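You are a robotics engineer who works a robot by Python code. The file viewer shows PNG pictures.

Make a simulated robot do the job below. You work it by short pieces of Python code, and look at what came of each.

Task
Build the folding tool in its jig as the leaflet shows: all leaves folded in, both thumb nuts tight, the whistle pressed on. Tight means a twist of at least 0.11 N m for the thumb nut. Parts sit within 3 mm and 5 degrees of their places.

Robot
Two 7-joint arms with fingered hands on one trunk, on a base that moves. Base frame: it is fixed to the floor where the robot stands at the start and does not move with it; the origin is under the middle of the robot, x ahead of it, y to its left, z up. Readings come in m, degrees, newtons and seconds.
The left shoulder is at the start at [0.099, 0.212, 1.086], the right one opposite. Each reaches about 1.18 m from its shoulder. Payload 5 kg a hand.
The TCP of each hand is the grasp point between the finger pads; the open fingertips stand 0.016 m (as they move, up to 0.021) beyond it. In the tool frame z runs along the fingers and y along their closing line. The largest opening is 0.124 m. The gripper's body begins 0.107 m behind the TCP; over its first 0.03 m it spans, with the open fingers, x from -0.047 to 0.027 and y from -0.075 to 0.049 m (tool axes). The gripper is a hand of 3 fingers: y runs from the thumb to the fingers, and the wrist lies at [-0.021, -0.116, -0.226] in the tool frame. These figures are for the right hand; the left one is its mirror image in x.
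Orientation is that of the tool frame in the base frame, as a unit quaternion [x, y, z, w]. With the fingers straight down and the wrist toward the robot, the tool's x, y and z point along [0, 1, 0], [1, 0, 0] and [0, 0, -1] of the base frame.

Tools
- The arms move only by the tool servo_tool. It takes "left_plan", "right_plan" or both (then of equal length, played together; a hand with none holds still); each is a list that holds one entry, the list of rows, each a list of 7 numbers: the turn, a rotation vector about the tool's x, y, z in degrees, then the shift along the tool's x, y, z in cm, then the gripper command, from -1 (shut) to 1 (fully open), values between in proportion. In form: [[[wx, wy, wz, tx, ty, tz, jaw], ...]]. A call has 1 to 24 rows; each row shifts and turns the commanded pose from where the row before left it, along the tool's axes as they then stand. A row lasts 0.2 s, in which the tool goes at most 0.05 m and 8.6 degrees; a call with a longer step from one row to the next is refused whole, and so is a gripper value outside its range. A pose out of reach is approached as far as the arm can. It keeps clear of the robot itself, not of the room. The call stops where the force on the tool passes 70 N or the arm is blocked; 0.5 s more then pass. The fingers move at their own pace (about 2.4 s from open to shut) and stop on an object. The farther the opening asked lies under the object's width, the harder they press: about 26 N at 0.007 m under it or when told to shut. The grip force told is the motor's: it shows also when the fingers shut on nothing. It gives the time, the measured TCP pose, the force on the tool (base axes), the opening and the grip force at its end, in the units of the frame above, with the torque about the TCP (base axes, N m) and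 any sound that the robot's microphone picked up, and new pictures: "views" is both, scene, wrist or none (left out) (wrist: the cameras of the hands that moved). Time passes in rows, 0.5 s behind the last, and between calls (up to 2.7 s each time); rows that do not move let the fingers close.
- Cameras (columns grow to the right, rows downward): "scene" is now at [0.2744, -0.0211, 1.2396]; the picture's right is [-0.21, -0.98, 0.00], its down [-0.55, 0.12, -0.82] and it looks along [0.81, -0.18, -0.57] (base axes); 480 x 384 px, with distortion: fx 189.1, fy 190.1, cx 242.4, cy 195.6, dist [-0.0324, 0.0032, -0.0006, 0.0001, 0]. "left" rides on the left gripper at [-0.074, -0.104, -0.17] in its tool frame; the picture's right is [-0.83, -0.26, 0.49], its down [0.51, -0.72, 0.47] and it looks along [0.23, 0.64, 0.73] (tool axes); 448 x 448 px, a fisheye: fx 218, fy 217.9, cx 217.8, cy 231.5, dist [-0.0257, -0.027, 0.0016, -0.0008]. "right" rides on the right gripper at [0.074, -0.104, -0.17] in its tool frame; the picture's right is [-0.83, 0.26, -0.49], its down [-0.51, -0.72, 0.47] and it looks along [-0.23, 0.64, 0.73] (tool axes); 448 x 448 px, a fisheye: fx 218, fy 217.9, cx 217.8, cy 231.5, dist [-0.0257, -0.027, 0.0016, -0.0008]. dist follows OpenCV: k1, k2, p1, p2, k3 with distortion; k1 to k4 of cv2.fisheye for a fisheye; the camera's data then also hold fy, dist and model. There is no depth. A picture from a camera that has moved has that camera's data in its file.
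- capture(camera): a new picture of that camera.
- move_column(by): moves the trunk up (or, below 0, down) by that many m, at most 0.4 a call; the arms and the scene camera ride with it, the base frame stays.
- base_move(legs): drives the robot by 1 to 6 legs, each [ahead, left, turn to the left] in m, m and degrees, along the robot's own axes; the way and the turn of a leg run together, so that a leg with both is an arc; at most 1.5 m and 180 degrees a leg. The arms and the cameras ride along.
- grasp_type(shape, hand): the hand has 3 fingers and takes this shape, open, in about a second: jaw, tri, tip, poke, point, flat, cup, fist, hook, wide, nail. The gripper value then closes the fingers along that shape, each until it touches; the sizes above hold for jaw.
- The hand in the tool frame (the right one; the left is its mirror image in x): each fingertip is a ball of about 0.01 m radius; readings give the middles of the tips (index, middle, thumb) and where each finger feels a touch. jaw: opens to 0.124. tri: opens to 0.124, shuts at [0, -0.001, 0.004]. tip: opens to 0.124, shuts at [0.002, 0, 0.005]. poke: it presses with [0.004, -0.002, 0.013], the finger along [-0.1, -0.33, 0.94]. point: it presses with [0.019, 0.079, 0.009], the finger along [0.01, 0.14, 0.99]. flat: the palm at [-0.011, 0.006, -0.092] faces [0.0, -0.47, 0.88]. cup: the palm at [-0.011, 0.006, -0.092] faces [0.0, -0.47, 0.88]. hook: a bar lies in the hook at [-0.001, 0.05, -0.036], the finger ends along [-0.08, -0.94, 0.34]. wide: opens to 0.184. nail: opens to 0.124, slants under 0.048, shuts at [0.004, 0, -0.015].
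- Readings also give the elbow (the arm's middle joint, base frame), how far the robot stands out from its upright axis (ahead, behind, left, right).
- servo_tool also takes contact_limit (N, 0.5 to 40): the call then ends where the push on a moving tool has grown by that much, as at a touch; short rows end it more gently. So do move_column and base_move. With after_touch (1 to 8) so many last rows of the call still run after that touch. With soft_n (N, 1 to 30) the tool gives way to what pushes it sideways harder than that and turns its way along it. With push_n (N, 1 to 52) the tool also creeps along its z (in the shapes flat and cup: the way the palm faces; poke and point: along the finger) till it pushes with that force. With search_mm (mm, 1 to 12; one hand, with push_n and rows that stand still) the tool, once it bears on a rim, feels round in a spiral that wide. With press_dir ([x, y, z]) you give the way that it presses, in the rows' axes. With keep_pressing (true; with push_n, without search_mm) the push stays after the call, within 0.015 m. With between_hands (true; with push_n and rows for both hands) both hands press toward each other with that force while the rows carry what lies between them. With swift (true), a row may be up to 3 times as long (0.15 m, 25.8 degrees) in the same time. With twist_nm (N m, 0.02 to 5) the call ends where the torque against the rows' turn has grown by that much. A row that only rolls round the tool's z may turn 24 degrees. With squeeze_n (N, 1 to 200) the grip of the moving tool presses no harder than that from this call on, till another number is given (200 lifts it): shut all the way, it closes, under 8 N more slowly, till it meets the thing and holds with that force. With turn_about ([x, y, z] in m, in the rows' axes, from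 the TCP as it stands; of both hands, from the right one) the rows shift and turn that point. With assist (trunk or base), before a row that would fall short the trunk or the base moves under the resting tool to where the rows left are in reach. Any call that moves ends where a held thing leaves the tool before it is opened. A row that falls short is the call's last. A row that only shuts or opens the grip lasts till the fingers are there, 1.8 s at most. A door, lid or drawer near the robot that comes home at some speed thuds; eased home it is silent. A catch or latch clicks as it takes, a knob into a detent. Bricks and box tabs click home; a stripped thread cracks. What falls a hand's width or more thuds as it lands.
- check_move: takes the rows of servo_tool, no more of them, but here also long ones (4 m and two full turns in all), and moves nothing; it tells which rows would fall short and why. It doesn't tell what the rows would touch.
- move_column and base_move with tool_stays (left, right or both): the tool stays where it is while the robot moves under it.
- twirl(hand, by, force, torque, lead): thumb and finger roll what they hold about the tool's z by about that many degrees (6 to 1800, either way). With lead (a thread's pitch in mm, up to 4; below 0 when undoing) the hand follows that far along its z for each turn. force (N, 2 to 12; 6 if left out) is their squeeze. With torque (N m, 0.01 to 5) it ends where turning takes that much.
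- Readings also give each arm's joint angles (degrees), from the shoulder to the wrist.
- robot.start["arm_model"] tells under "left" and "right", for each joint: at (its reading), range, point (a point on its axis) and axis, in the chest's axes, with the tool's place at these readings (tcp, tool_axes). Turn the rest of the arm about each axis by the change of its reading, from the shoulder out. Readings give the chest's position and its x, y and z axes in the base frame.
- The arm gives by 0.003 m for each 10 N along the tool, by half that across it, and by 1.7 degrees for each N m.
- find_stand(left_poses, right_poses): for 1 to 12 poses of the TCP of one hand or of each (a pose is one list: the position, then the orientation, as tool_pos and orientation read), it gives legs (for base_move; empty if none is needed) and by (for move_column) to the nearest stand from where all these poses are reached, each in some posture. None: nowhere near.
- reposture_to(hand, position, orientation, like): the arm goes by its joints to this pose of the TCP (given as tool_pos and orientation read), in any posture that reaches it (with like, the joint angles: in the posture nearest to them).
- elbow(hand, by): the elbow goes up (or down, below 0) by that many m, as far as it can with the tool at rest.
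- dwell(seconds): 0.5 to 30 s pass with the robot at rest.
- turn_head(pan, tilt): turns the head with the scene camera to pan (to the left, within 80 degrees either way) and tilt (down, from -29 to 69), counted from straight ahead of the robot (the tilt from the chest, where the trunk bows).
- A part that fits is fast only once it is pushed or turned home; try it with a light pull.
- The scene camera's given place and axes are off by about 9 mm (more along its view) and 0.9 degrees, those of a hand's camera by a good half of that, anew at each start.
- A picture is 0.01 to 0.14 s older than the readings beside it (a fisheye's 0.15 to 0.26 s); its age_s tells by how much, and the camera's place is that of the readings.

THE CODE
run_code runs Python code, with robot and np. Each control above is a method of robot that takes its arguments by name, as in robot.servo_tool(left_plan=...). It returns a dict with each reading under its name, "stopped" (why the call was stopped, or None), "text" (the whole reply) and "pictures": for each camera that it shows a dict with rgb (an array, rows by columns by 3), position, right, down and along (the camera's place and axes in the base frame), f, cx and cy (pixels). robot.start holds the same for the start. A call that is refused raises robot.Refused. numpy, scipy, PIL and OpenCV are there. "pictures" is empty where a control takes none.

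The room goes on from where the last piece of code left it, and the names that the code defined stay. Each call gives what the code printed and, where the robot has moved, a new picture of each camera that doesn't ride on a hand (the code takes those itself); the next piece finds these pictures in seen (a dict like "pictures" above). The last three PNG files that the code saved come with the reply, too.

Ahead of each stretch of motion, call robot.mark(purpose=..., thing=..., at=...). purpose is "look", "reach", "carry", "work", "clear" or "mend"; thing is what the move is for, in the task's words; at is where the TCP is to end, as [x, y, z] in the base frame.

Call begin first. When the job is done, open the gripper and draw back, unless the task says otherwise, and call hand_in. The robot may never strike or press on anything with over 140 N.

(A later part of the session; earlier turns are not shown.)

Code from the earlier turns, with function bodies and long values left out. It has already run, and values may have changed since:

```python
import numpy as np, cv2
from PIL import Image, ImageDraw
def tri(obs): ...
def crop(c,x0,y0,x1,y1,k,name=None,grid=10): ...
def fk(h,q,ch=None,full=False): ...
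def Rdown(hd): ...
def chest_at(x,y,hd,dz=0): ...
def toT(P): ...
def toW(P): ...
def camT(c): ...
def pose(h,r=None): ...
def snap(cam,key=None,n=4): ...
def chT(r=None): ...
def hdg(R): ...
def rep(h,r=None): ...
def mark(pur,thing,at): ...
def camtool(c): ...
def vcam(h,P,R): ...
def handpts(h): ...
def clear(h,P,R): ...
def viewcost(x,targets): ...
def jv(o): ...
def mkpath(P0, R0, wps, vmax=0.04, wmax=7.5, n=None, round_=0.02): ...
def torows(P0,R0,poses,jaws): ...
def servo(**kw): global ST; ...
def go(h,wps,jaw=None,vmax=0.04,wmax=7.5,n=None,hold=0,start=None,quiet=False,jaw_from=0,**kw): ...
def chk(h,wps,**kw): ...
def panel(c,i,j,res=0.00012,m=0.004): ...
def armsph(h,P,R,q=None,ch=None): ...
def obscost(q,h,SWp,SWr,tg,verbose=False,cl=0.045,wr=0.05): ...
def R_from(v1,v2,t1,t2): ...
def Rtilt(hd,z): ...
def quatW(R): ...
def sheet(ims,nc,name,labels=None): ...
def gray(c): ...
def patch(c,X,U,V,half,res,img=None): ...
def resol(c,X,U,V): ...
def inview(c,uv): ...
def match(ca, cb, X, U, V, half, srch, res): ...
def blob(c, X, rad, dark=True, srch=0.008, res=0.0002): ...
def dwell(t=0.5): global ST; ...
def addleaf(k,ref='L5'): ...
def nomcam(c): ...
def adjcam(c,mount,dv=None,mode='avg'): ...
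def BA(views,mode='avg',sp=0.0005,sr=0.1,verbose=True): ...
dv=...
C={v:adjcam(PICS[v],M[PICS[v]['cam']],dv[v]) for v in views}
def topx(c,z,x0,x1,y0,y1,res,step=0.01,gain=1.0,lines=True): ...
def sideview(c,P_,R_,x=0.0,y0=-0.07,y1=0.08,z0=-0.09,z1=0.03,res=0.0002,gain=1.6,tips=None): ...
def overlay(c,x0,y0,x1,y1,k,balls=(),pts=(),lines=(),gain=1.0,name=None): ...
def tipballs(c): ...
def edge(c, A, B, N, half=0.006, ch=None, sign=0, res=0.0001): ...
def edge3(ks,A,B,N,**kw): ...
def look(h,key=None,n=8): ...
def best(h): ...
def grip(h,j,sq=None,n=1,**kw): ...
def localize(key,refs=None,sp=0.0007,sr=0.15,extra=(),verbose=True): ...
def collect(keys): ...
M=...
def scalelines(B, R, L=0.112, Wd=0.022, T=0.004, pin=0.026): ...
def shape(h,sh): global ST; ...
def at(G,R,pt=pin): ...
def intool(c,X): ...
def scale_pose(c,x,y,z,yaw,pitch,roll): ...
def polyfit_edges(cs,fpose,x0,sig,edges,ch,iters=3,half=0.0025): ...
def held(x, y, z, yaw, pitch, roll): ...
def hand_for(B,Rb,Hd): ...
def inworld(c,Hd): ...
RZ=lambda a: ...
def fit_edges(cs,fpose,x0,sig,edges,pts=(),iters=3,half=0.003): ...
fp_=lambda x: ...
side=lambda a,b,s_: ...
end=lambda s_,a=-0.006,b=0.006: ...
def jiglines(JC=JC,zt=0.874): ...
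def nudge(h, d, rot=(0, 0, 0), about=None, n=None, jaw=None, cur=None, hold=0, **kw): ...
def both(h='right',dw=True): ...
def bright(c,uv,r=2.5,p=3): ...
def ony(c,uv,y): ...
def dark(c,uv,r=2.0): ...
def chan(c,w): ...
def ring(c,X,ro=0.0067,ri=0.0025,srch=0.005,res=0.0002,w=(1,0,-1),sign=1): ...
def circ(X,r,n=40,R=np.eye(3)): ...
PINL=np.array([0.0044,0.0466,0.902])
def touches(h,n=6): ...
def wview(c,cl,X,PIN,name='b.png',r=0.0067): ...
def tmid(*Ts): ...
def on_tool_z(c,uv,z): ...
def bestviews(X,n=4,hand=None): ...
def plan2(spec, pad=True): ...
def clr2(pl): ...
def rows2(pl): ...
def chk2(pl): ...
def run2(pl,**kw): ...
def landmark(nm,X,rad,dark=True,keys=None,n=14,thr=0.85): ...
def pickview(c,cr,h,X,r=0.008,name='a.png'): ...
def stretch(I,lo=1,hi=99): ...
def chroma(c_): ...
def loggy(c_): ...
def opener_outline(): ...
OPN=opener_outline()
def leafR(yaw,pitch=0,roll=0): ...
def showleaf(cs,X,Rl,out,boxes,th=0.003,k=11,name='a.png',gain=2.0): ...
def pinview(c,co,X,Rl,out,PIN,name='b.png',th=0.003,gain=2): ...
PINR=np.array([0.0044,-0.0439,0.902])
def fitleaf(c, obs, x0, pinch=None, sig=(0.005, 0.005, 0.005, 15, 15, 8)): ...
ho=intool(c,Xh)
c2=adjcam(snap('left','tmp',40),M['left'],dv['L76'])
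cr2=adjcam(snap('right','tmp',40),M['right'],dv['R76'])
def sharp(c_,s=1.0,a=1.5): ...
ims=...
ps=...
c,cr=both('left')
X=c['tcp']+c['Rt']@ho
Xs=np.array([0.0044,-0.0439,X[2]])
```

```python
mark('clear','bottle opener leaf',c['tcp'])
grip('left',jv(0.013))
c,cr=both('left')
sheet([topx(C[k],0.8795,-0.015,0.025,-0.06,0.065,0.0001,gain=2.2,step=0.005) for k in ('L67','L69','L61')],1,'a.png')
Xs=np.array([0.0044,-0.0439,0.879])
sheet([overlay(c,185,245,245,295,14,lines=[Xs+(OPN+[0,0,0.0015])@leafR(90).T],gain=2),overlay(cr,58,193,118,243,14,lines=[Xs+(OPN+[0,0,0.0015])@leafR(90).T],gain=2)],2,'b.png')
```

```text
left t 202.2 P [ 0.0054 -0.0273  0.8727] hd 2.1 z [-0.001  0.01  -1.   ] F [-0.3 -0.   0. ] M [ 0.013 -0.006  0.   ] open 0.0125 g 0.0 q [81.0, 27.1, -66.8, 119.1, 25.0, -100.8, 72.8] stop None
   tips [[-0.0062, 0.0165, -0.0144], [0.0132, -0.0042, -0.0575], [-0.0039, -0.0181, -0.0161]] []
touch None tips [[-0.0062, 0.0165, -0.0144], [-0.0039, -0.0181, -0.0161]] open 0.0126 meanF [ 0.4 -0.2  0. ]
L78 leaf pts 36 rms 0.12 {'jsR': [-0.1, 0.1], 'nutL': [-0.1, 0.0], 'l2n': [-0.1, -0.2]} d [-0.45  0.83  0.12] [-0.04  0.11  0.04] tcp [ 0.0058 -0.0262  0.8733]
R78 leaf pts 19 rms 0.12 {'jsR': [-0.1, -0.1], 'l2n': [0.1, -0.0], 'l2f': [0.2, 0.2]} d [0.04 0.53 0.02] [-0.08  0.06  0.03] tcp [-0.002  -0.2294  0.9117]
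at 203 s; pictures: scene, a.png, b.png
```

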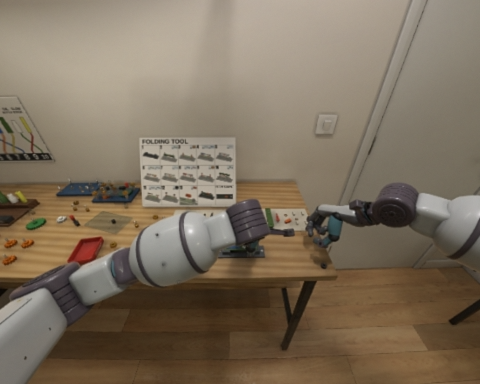

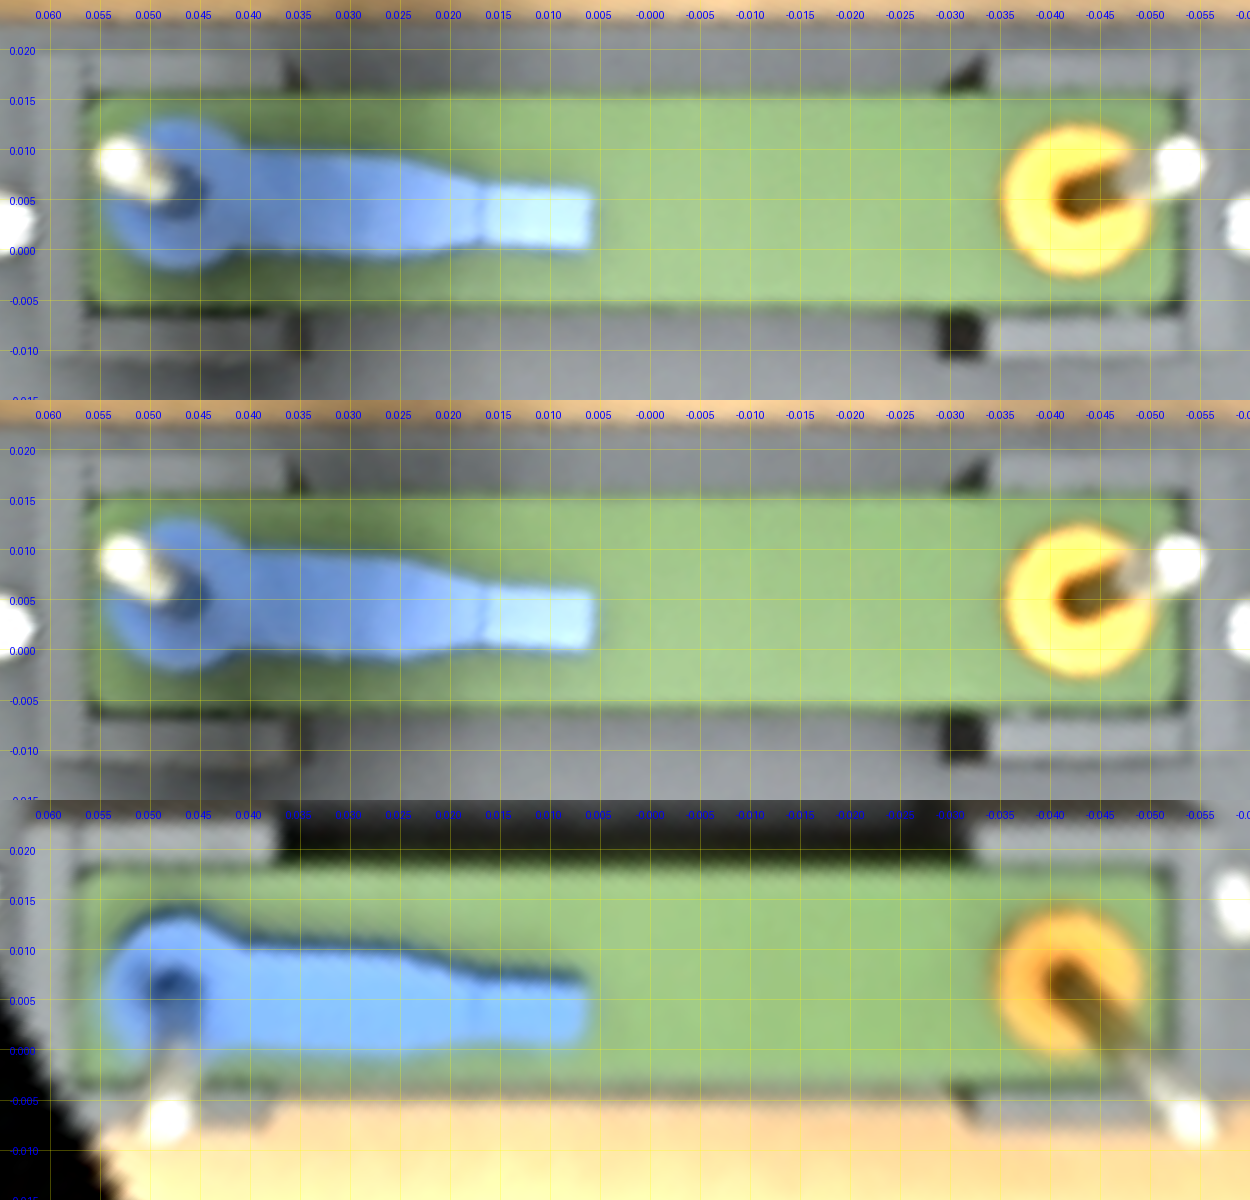

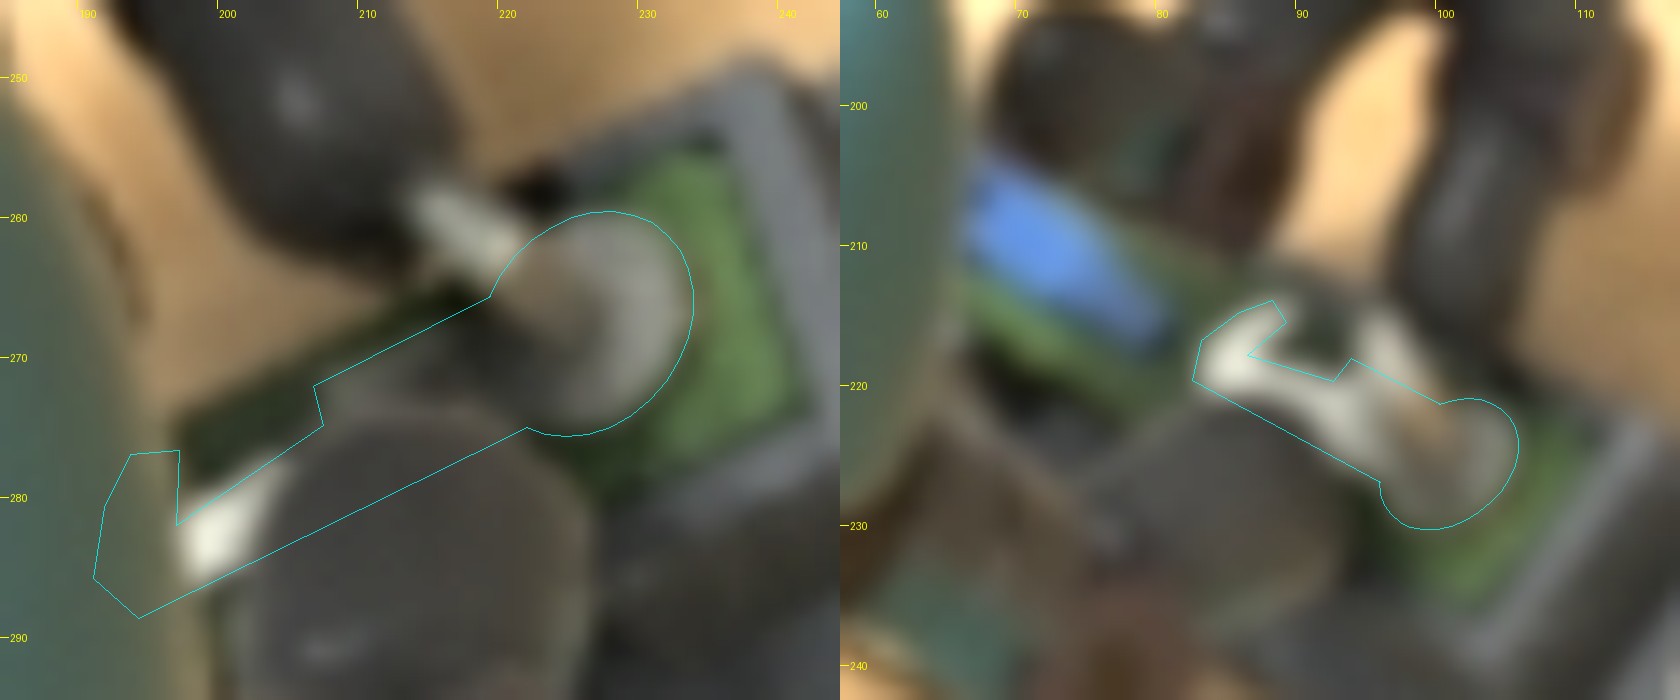

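```python
mark('work','blue leaf',[0.0131,0.009,0.8714])
go('left',[(np.array([0.0062,-0.008,0.8745]),c['Rt']),(np.array([0.0075,0.006,0.8735]),c['Rt']),(np.array([0.0085,0.009,0.8716]),c['Rt'])],start=(c['tcp'],c['Rt']),n=6,contact_limit=2.5)
c,cr=both('left')
def blue_outline():
    t=np.radians(np.linspace(40,320,25));hd=np.c_[0.0076*np.cos(t),0.0076*np.sin(t)]
    pts=[(0.006,-0.005),(0.022,-0.005),(0.030,-0.003),(0.041,-0.003),(0.041,0.003),(0.030,0.003),(0.022,0.005),(0.006,0.005)]
    return np.c_[np.vstack([hd,pts]),np.zeros(len(hd)+len(pts))]
BLU=blue_outline()
def stackview(c,cr,L,name='b.png',gain=2,b1=(165,245,265,310),b2=(50,190,120,240)):
    sheet([overlay(c,*b1,9,lines=ll,gain=gain) for ll in(L,[])]+[overlay(cr,*b2,12,lines=ll,gain=gain) for ll in(L,[])],2,name)
LB=lambda yw:np.array([0.0048,0.0466,0.879])+(BLU+[0,0,0.0015])@leafR(yw,2.5).T
LO=np.array([0.0044,-0.0439,0.879])+(OPN+[0,0,0.0015])@leafR(90,2.5).T
stackview(c,cr,[LB(-90),LO])
```

```text
left t 204.7 P [0.0077 0.0074 0.8713] hd 2.1 z [-0.001  0.01  -1.   ] F [-0.5  1.  -0.1] M [-0.034 -0.024 -0.01 ] open 0.0126 g 0.0 q [80.5, 31.4, -65.8, 120.8, 26.3, -98.6, 71.8] stop None
   err mm [-0.8 -1.6 -0.3] deg [-0.01  0.    0.04] rows 6
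touch None tips [[-0.0062, 0.0165, -0.0144], [-0.0039, -0.0181, -0.0161]] open 0.0126 meanF [ 0.2 -0.4 -0. ]
L79 leaf pts 43 rms 0.11 {'jsR': [-0.2, -0.1], 'nutL': [-0.2, -0.1], 'l2n': [0.2, 0.0]} d [0.27 0.9  0.35] [0.02 0.12 0.01] tcp [0.0084 0.0086 0.8716]
R79 leaf pts 18 rms 0.11 {'jsR': [-0.1, -0.1], 'l2n': [0.1, -0.2], 'l2f': [0.2, 0.3]} d [0.09 0.52 0.13] [-0.08  0.06  0.04] tcp [-0.0019 -0.2294  0.9118]
at 205 s; pictures: scene, b.png
```

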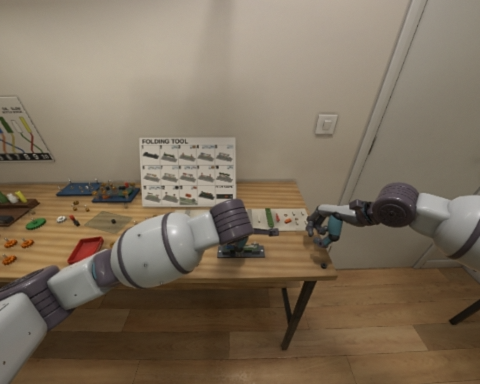

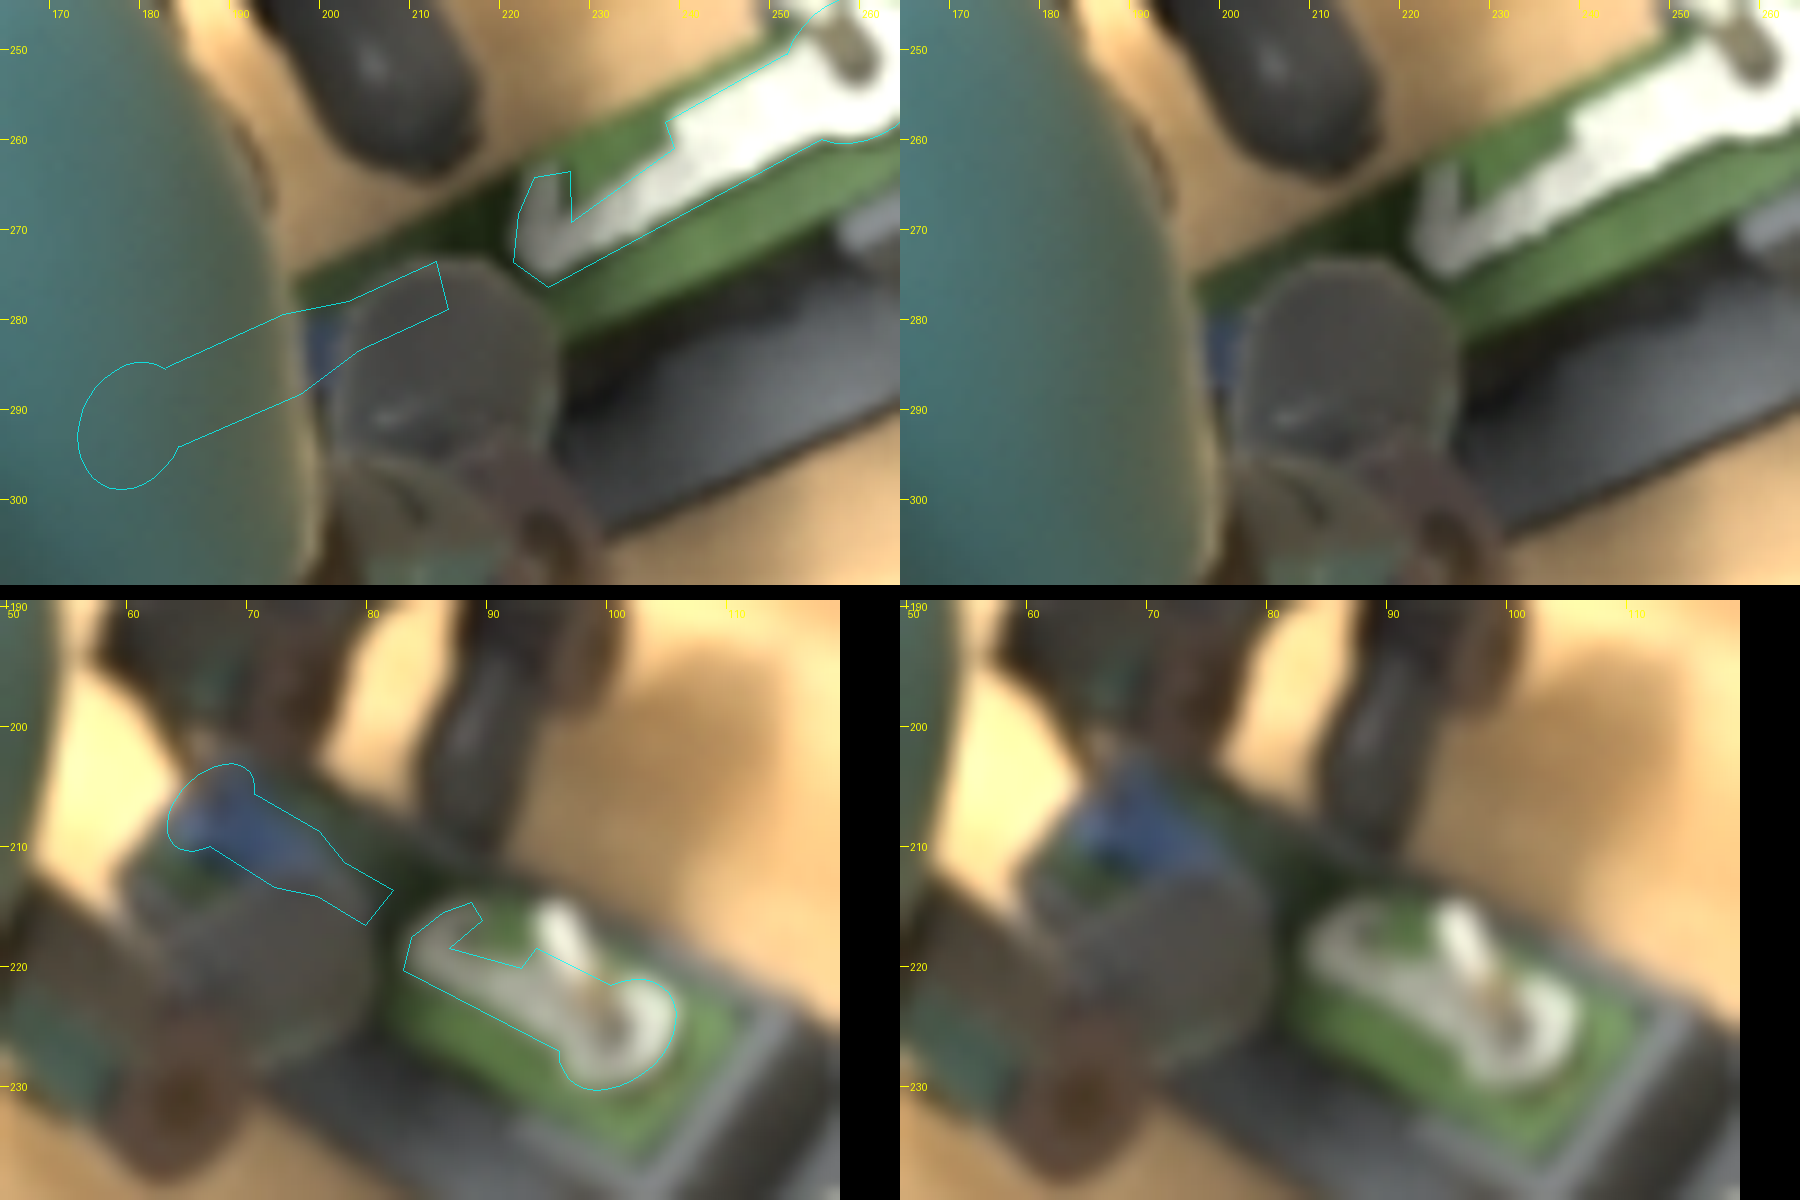

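```python
nudge('left',[0.0038,0,0],n=4)
c,cr=both('left')
stackview(c,cr,[LB(-90),LO])
```

```text
left t 206.1 P [0.0118 0.0074 0.871 ] hd 2.1 z [-0.001  0.01  -1.   ] F [0.2 0.3 0.2] M [-0.004  0.009  0.   ] open 0.0126 g 0.1 q [80.6, 31.3, -65.7, 120.2, 26.4, -98.3, 71.5] stop None
touch None tips [[-0.0062, 0.0165, -0.0144], [-0.0039, -0.0181, -0.0161]] open 0.0126 meanF [-0.1 -0.1  0.1]
L80 leaf pts 43 rms 0.13 {'jsR': [-0.3, 0.0], 'nutL': [-0.2, -0.0], 'l2n': [0.1, -0.2]} d [0.28 1.19 0.5 ] [-0.    0.14  0.04] tcp [0.0122 0.0084 0.8717]
R80 leaf pts 19 rms 0.13 {'jsR': [-0.1, -0.0], 'l2n': [-0.1, -0.3], 'l2f': [0.3, 0.3]} d [0.07 0.61 0.13] [-0.08  0.07  0.03] tcp [-0.0019 -0.2293  0.9118]
at 207 s; pictures: scene, b.png
```

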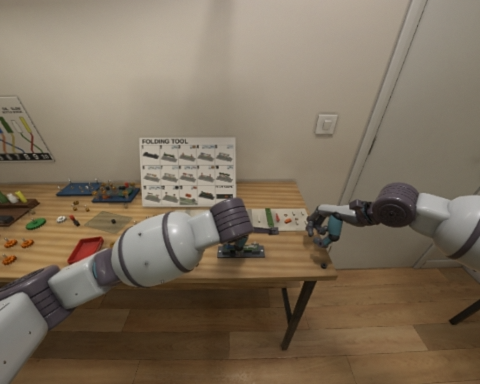

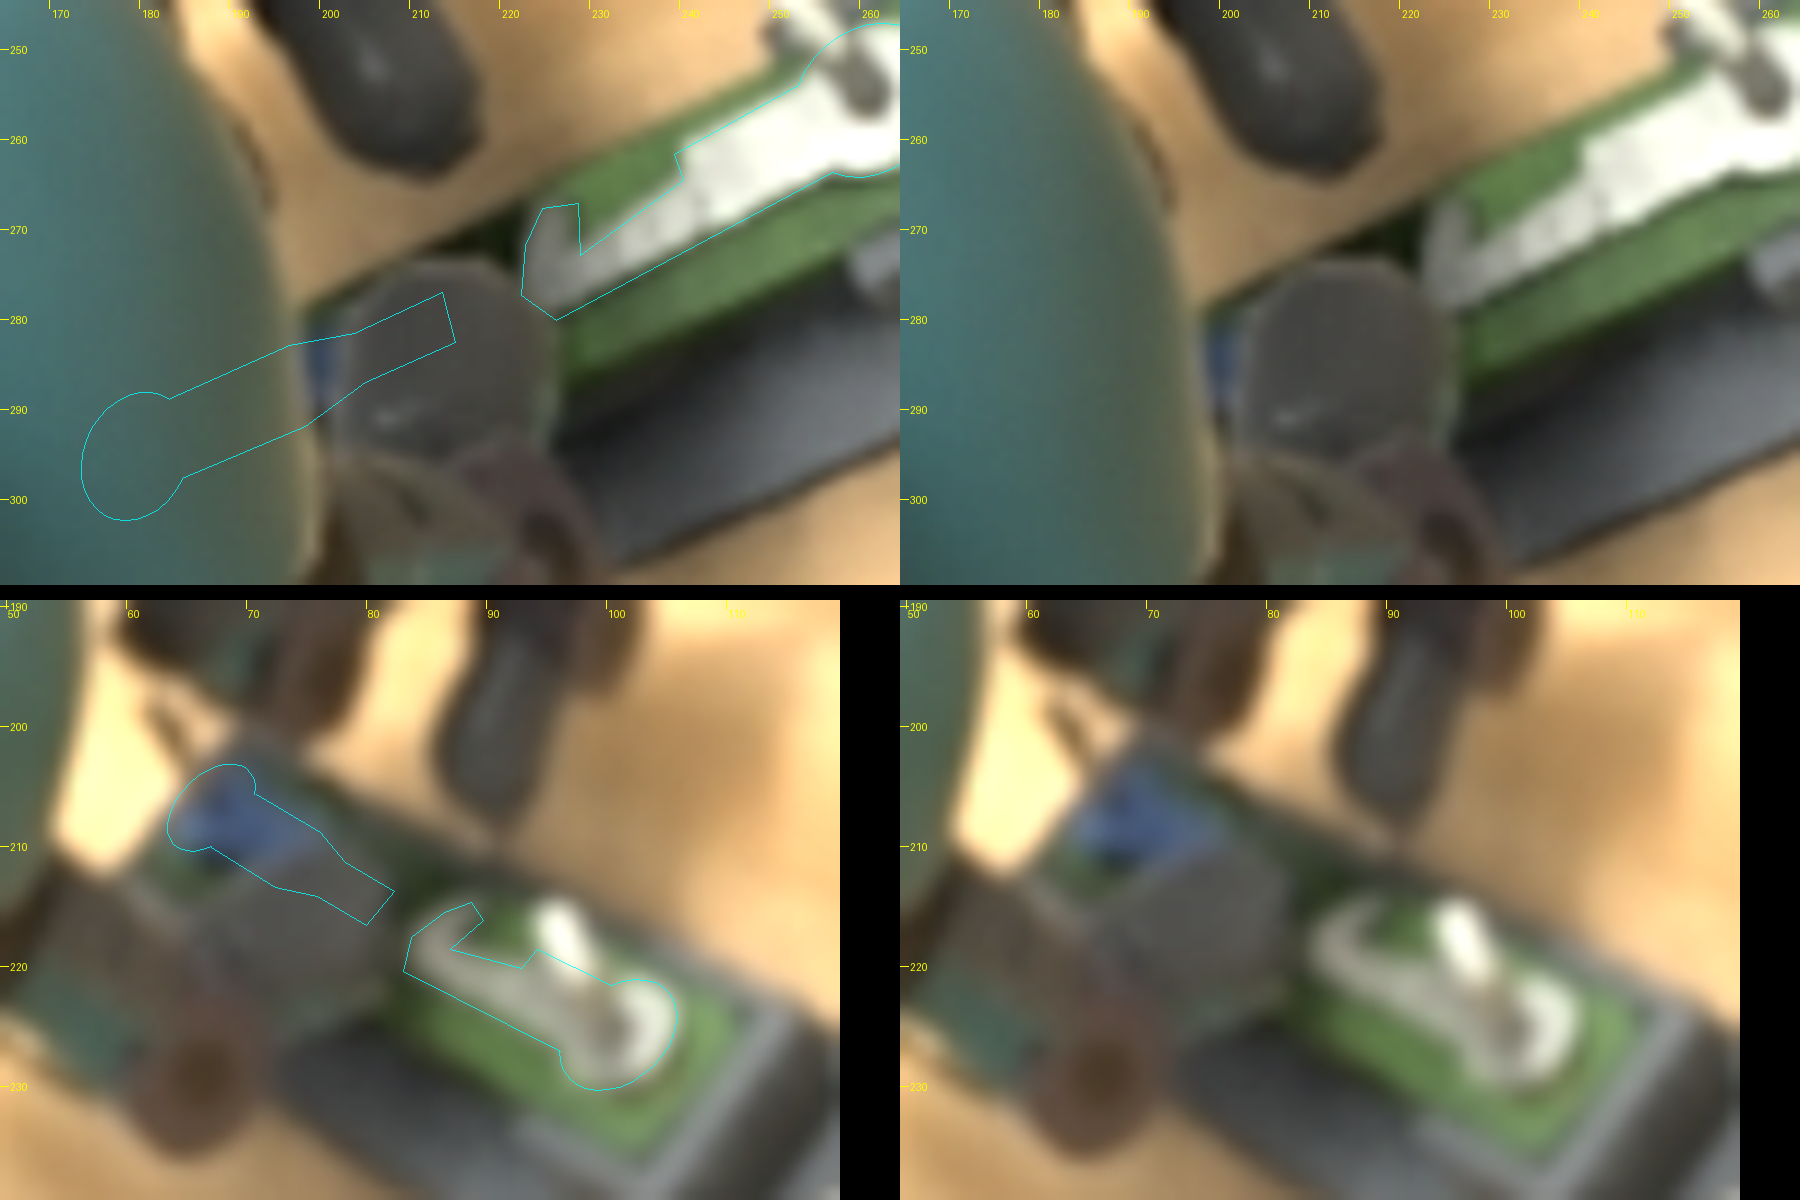

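```python
nudge('left',[-0.007,0,0.0005],n=3)
c,cr=both('left')
stackview(c,cr,[LB(-90),LO])
sheet([topx(k,0.8795,-0.015,0.025,-0.06,0.065,0.0001,gain=2.2,step=0.005) for k in (c,cr,C['R58'])],1,'a.png')
```

```text
left t 207.5 P [0.0054 0.0075 0.8707] hd 2.1 z [-0.001  0.01  -1.   ] F [ 1.5 -0.3 -0.7] M [-0.032 -0.002  0.01 ] open 0.0128 g 0.0 q [80.3, 31.4, -65.7, 121.2, 26.1, -98.9, 71.9] stop None
touch None tips [[-0.0062, 0.0165, -0.0144], [-0.0039, -0.0181, -0.0161]] open 0.0128 meanF [ 0.  -0.2  0.5]
L81 leaf pts 43 rms 0.11 {'jsR': [-0.1, -0.1], 'nutL': [-0.1, -0.1], 'l2n': [0.1, 0.0]} d [0.58 0.46 0.27] [-0.02  0.06  0.06] tcp [0.0054 0.0087 0.8715]
R81 leaf pts 19 rms 0.12 {'jsR': [-0.1, -0.1], 'l2n': [0.1, -0.1], 'l2f': [0.2, 0.3]} d [0.09 0.51 0.01] [-0.08  0.06  0.03] tcp [-0.002  -0.2294  0.9117]
at 208 s; pictures: scene, b.png, a.png
```

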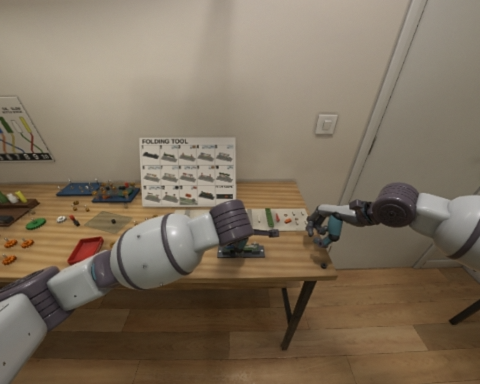

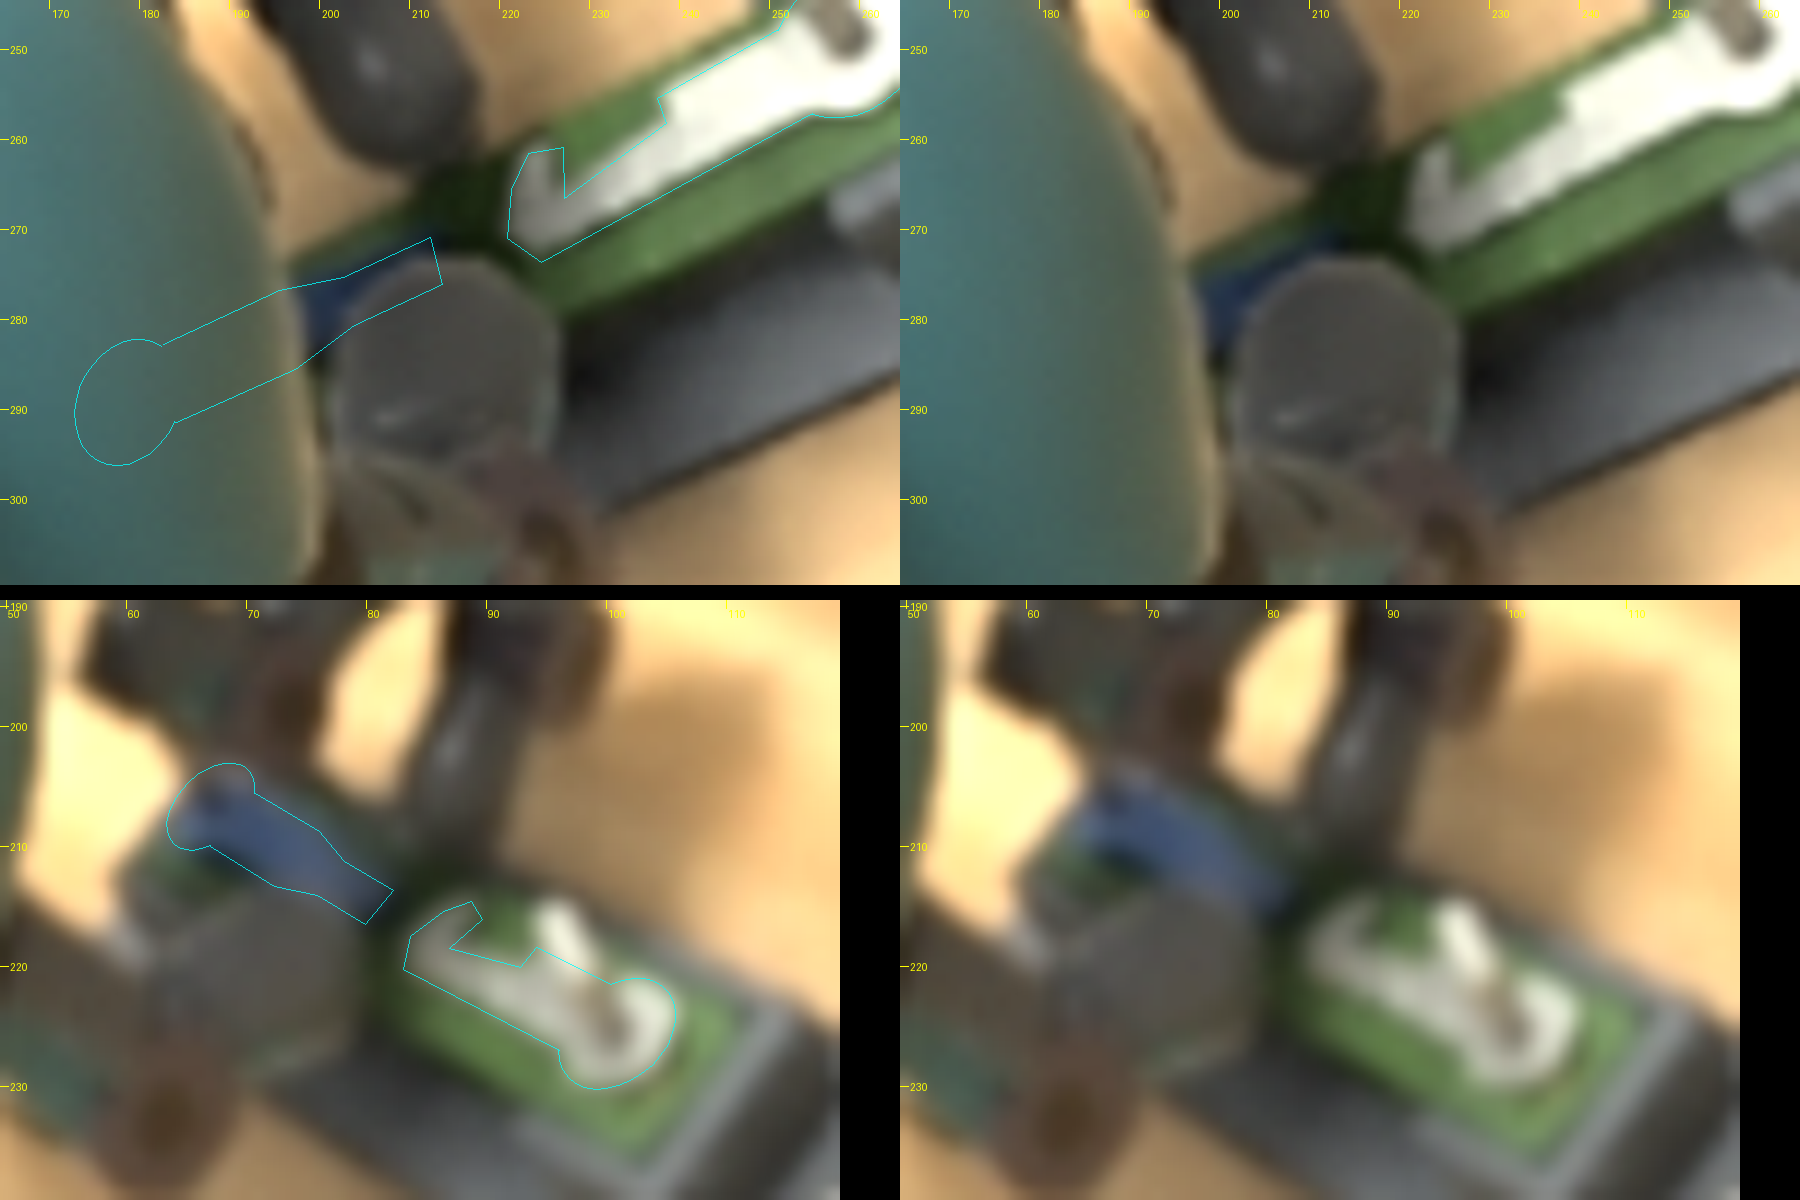

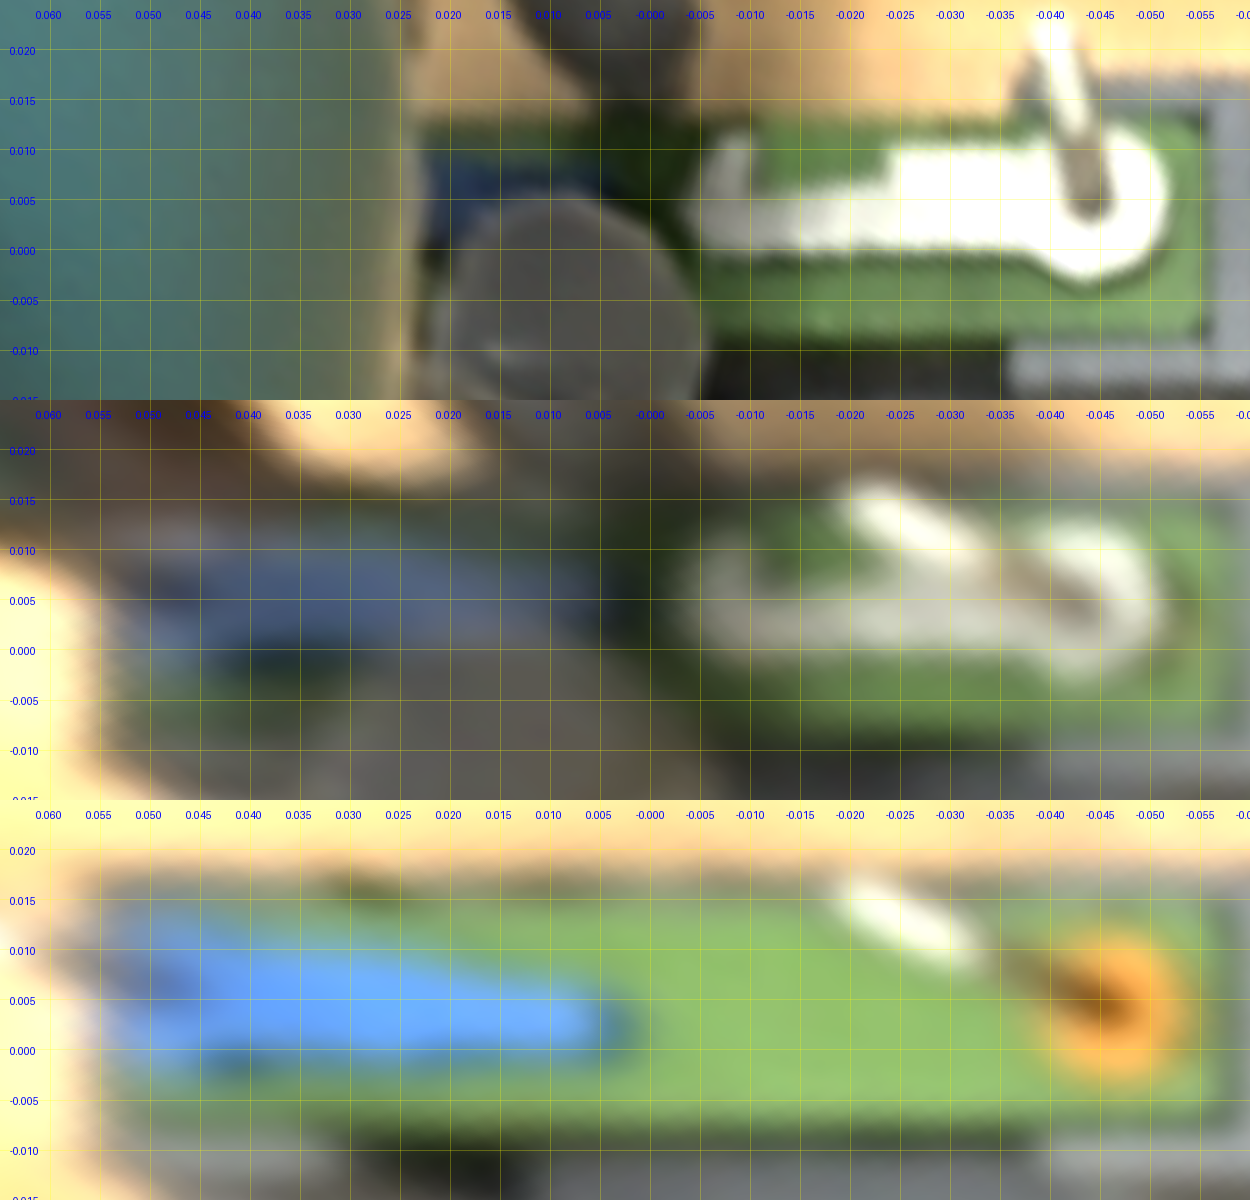

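```python
NL={'left':np.array([0.0005,-0.002,-0.0047]),'right':np.array([-0.0015,-0.002,-0.0047])}
Gl=np.array([0.1641,0.2254,0.8618]);Rl_=Rdown(-89.7);Pl,_=at(Gl,Rl_,NL['left'])
pl=plan2({'left':dict(start=(c['tcp'],c['Rt']),wps=[(c['tcp']+[0,0,0.02],c['Rt']),(c['tcp']+[0.012,0.012,0.046],Rdown(-6)),(np.array([0.10,0.14,0.925]),Rdown(-55)),(Pl+[-0.006,-0.008,0.036],Rdown(-85)),(Pl+[0,0,0.013],Rl_)],jaw=jv(0.023),jaw_from=3,vmax=0.03)});chk2(pl)
X=Gl+[0,0,0.003];bv=bestviews(X,40)
sheet([topx(C[k],0.865,0.10,0.23,0.17,0.295,0.00025,gain=1.5) for _,k in bv[:8]],4,'a.png',[k for _,k in bv[:8]])
```

```text
rows 16 arm-arm 0.117 at 0 leaflet L/R [0.057 9.   ] end q {'left': [95.0, 43.0, -67.0, 74.0, 105.0, -75.0, -66.0], 'right': [78.0, 70.0, -58.0, 119.0, 73.0, -52.0, 49.0]}
every row is in reach
at 208 s; pictures: scene, a.png
```

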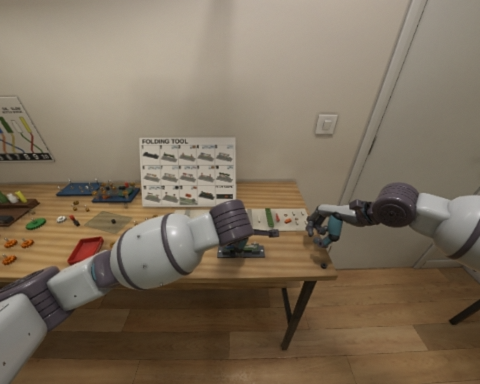

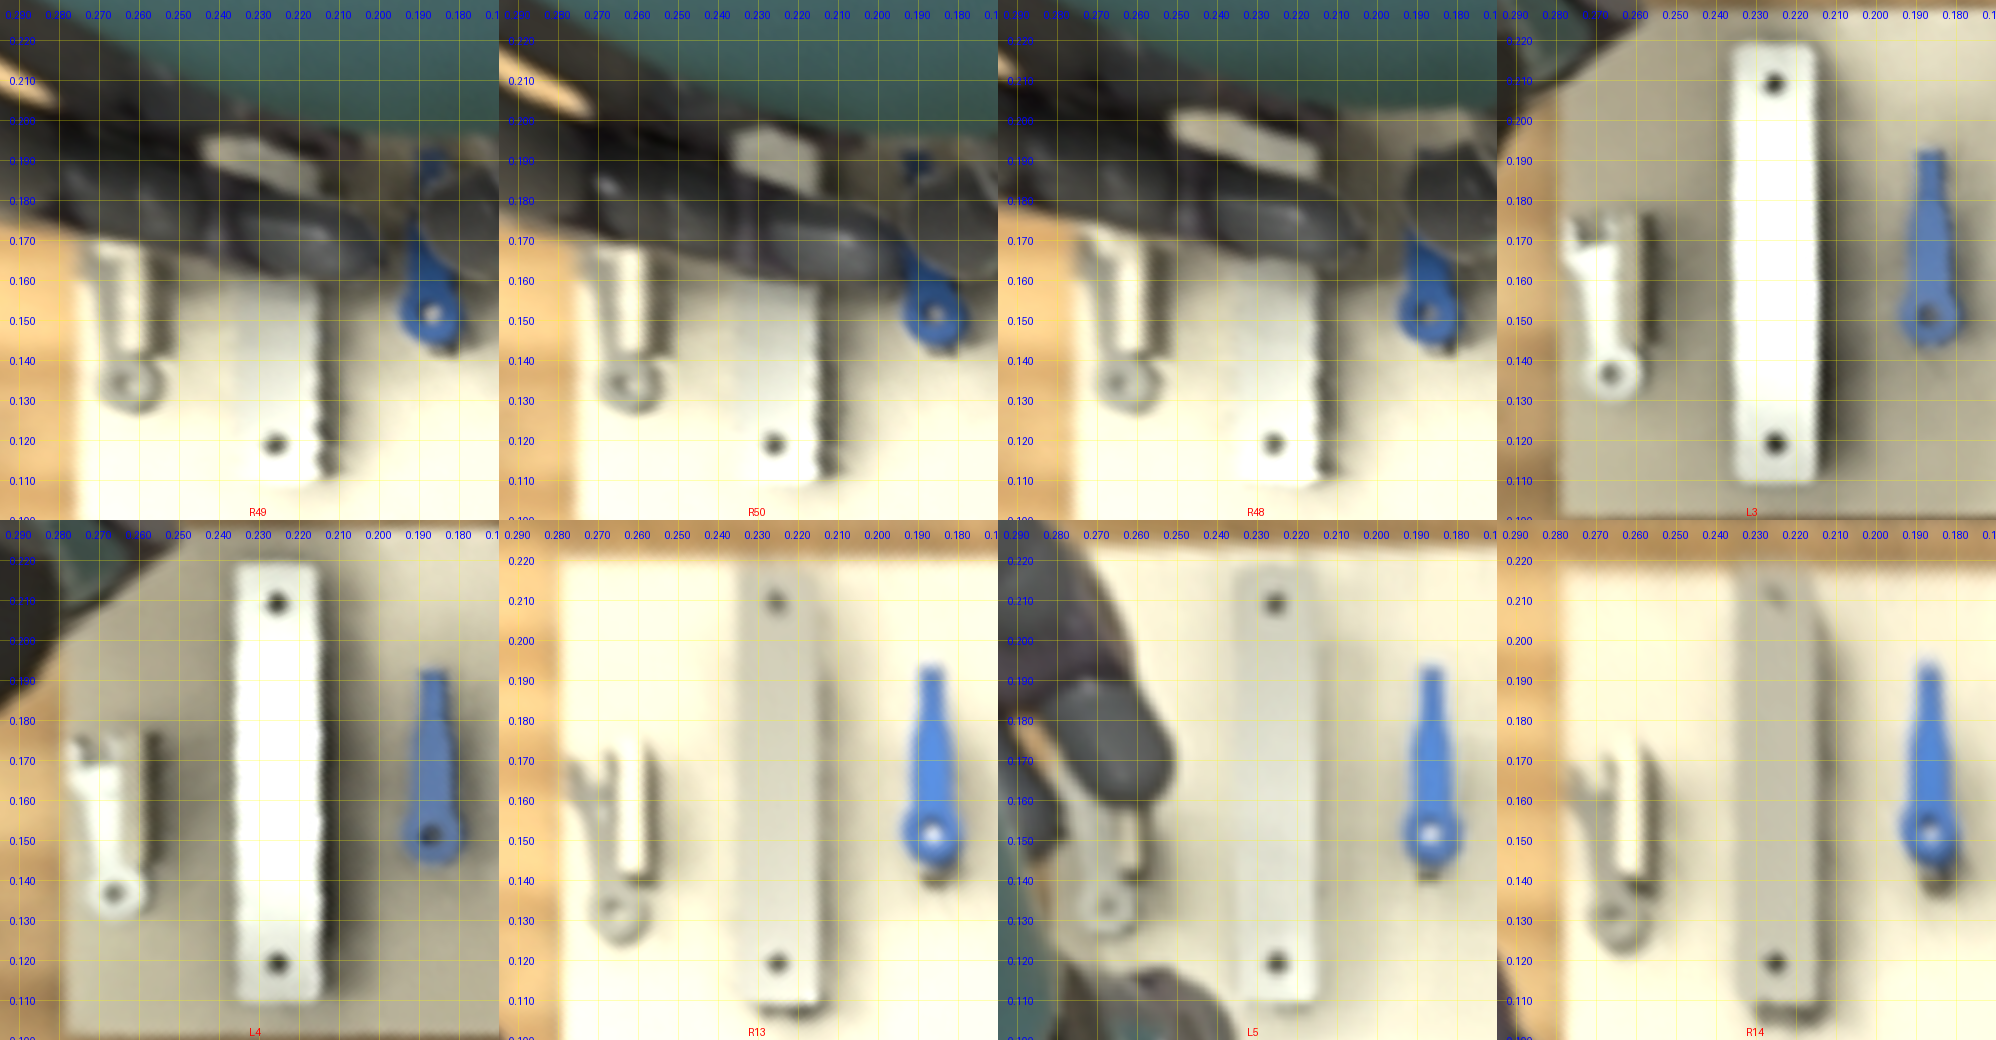

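```python
mark('reach','steel liner',Pl)
run2(pl)
c,cr=both('left')
print('pinch - goal',(c['tcp']+c['Rt']@NL['left']-Gl)*1000)
sheet([topx(c,0.865,0.10,0.23,0.17,0.295,0.00018,gain=1.5),Image.fromarray(c['rgb']).resize((896,896),Image.BICUBIC)],2,'a.png')
sheet([topx(k,0.8795,-0.015,0.025,-0.06,0.065,0.0001,gain=2.0,step=0.005) for k in (c,cr)],1,'b.png')
```

```text
left t 211.7 P [0.1629 0.2247 0.8702] hd -89.7 z [ 0.003 -0.004 -1.   ] F [-0.6  0.2  0.2] M [ 0.041  0.005 -0.02 ] open 0.0215 g 0.0 q [89.0, 40.7, -56.4, 74.3, 98.8, -79.9, -65.1] stop None
   err mm [-0.7  1.3  0.1]
touch None tips [[-0.0045, 0.0219, -0.0134], [-0.0031, -0.0234, -0.0166]] open 0.0215 meanF [ 0.1 -0.2  0. ]
L82 leaf pts 13 rms 0.12 {'jsL': [0.2, 0.4], 'nutL': [0.0, -0.3], 'l1n': [-0.2, -0.1]} d [ 1.56 -1.24  1.37] [ 0.24  0.13 -0.02] tcp [0.1647 0.2226 0.8717]
R82 leaf pts 19 rms 0.13 {'jsR': [-0.1, -0.0], 'l2n': [-0.1, -0.3], 'l2f': [0.3, 0.2]} d [0.04 0.67 0.15] [-0.07  0.07  0.03] tcp [-0.002  -0.2292  0.9118]
pinch - goal [ 1.0889 -0.849  14.5868]
at 212 s; pictures: scene, a.png, b.png
```

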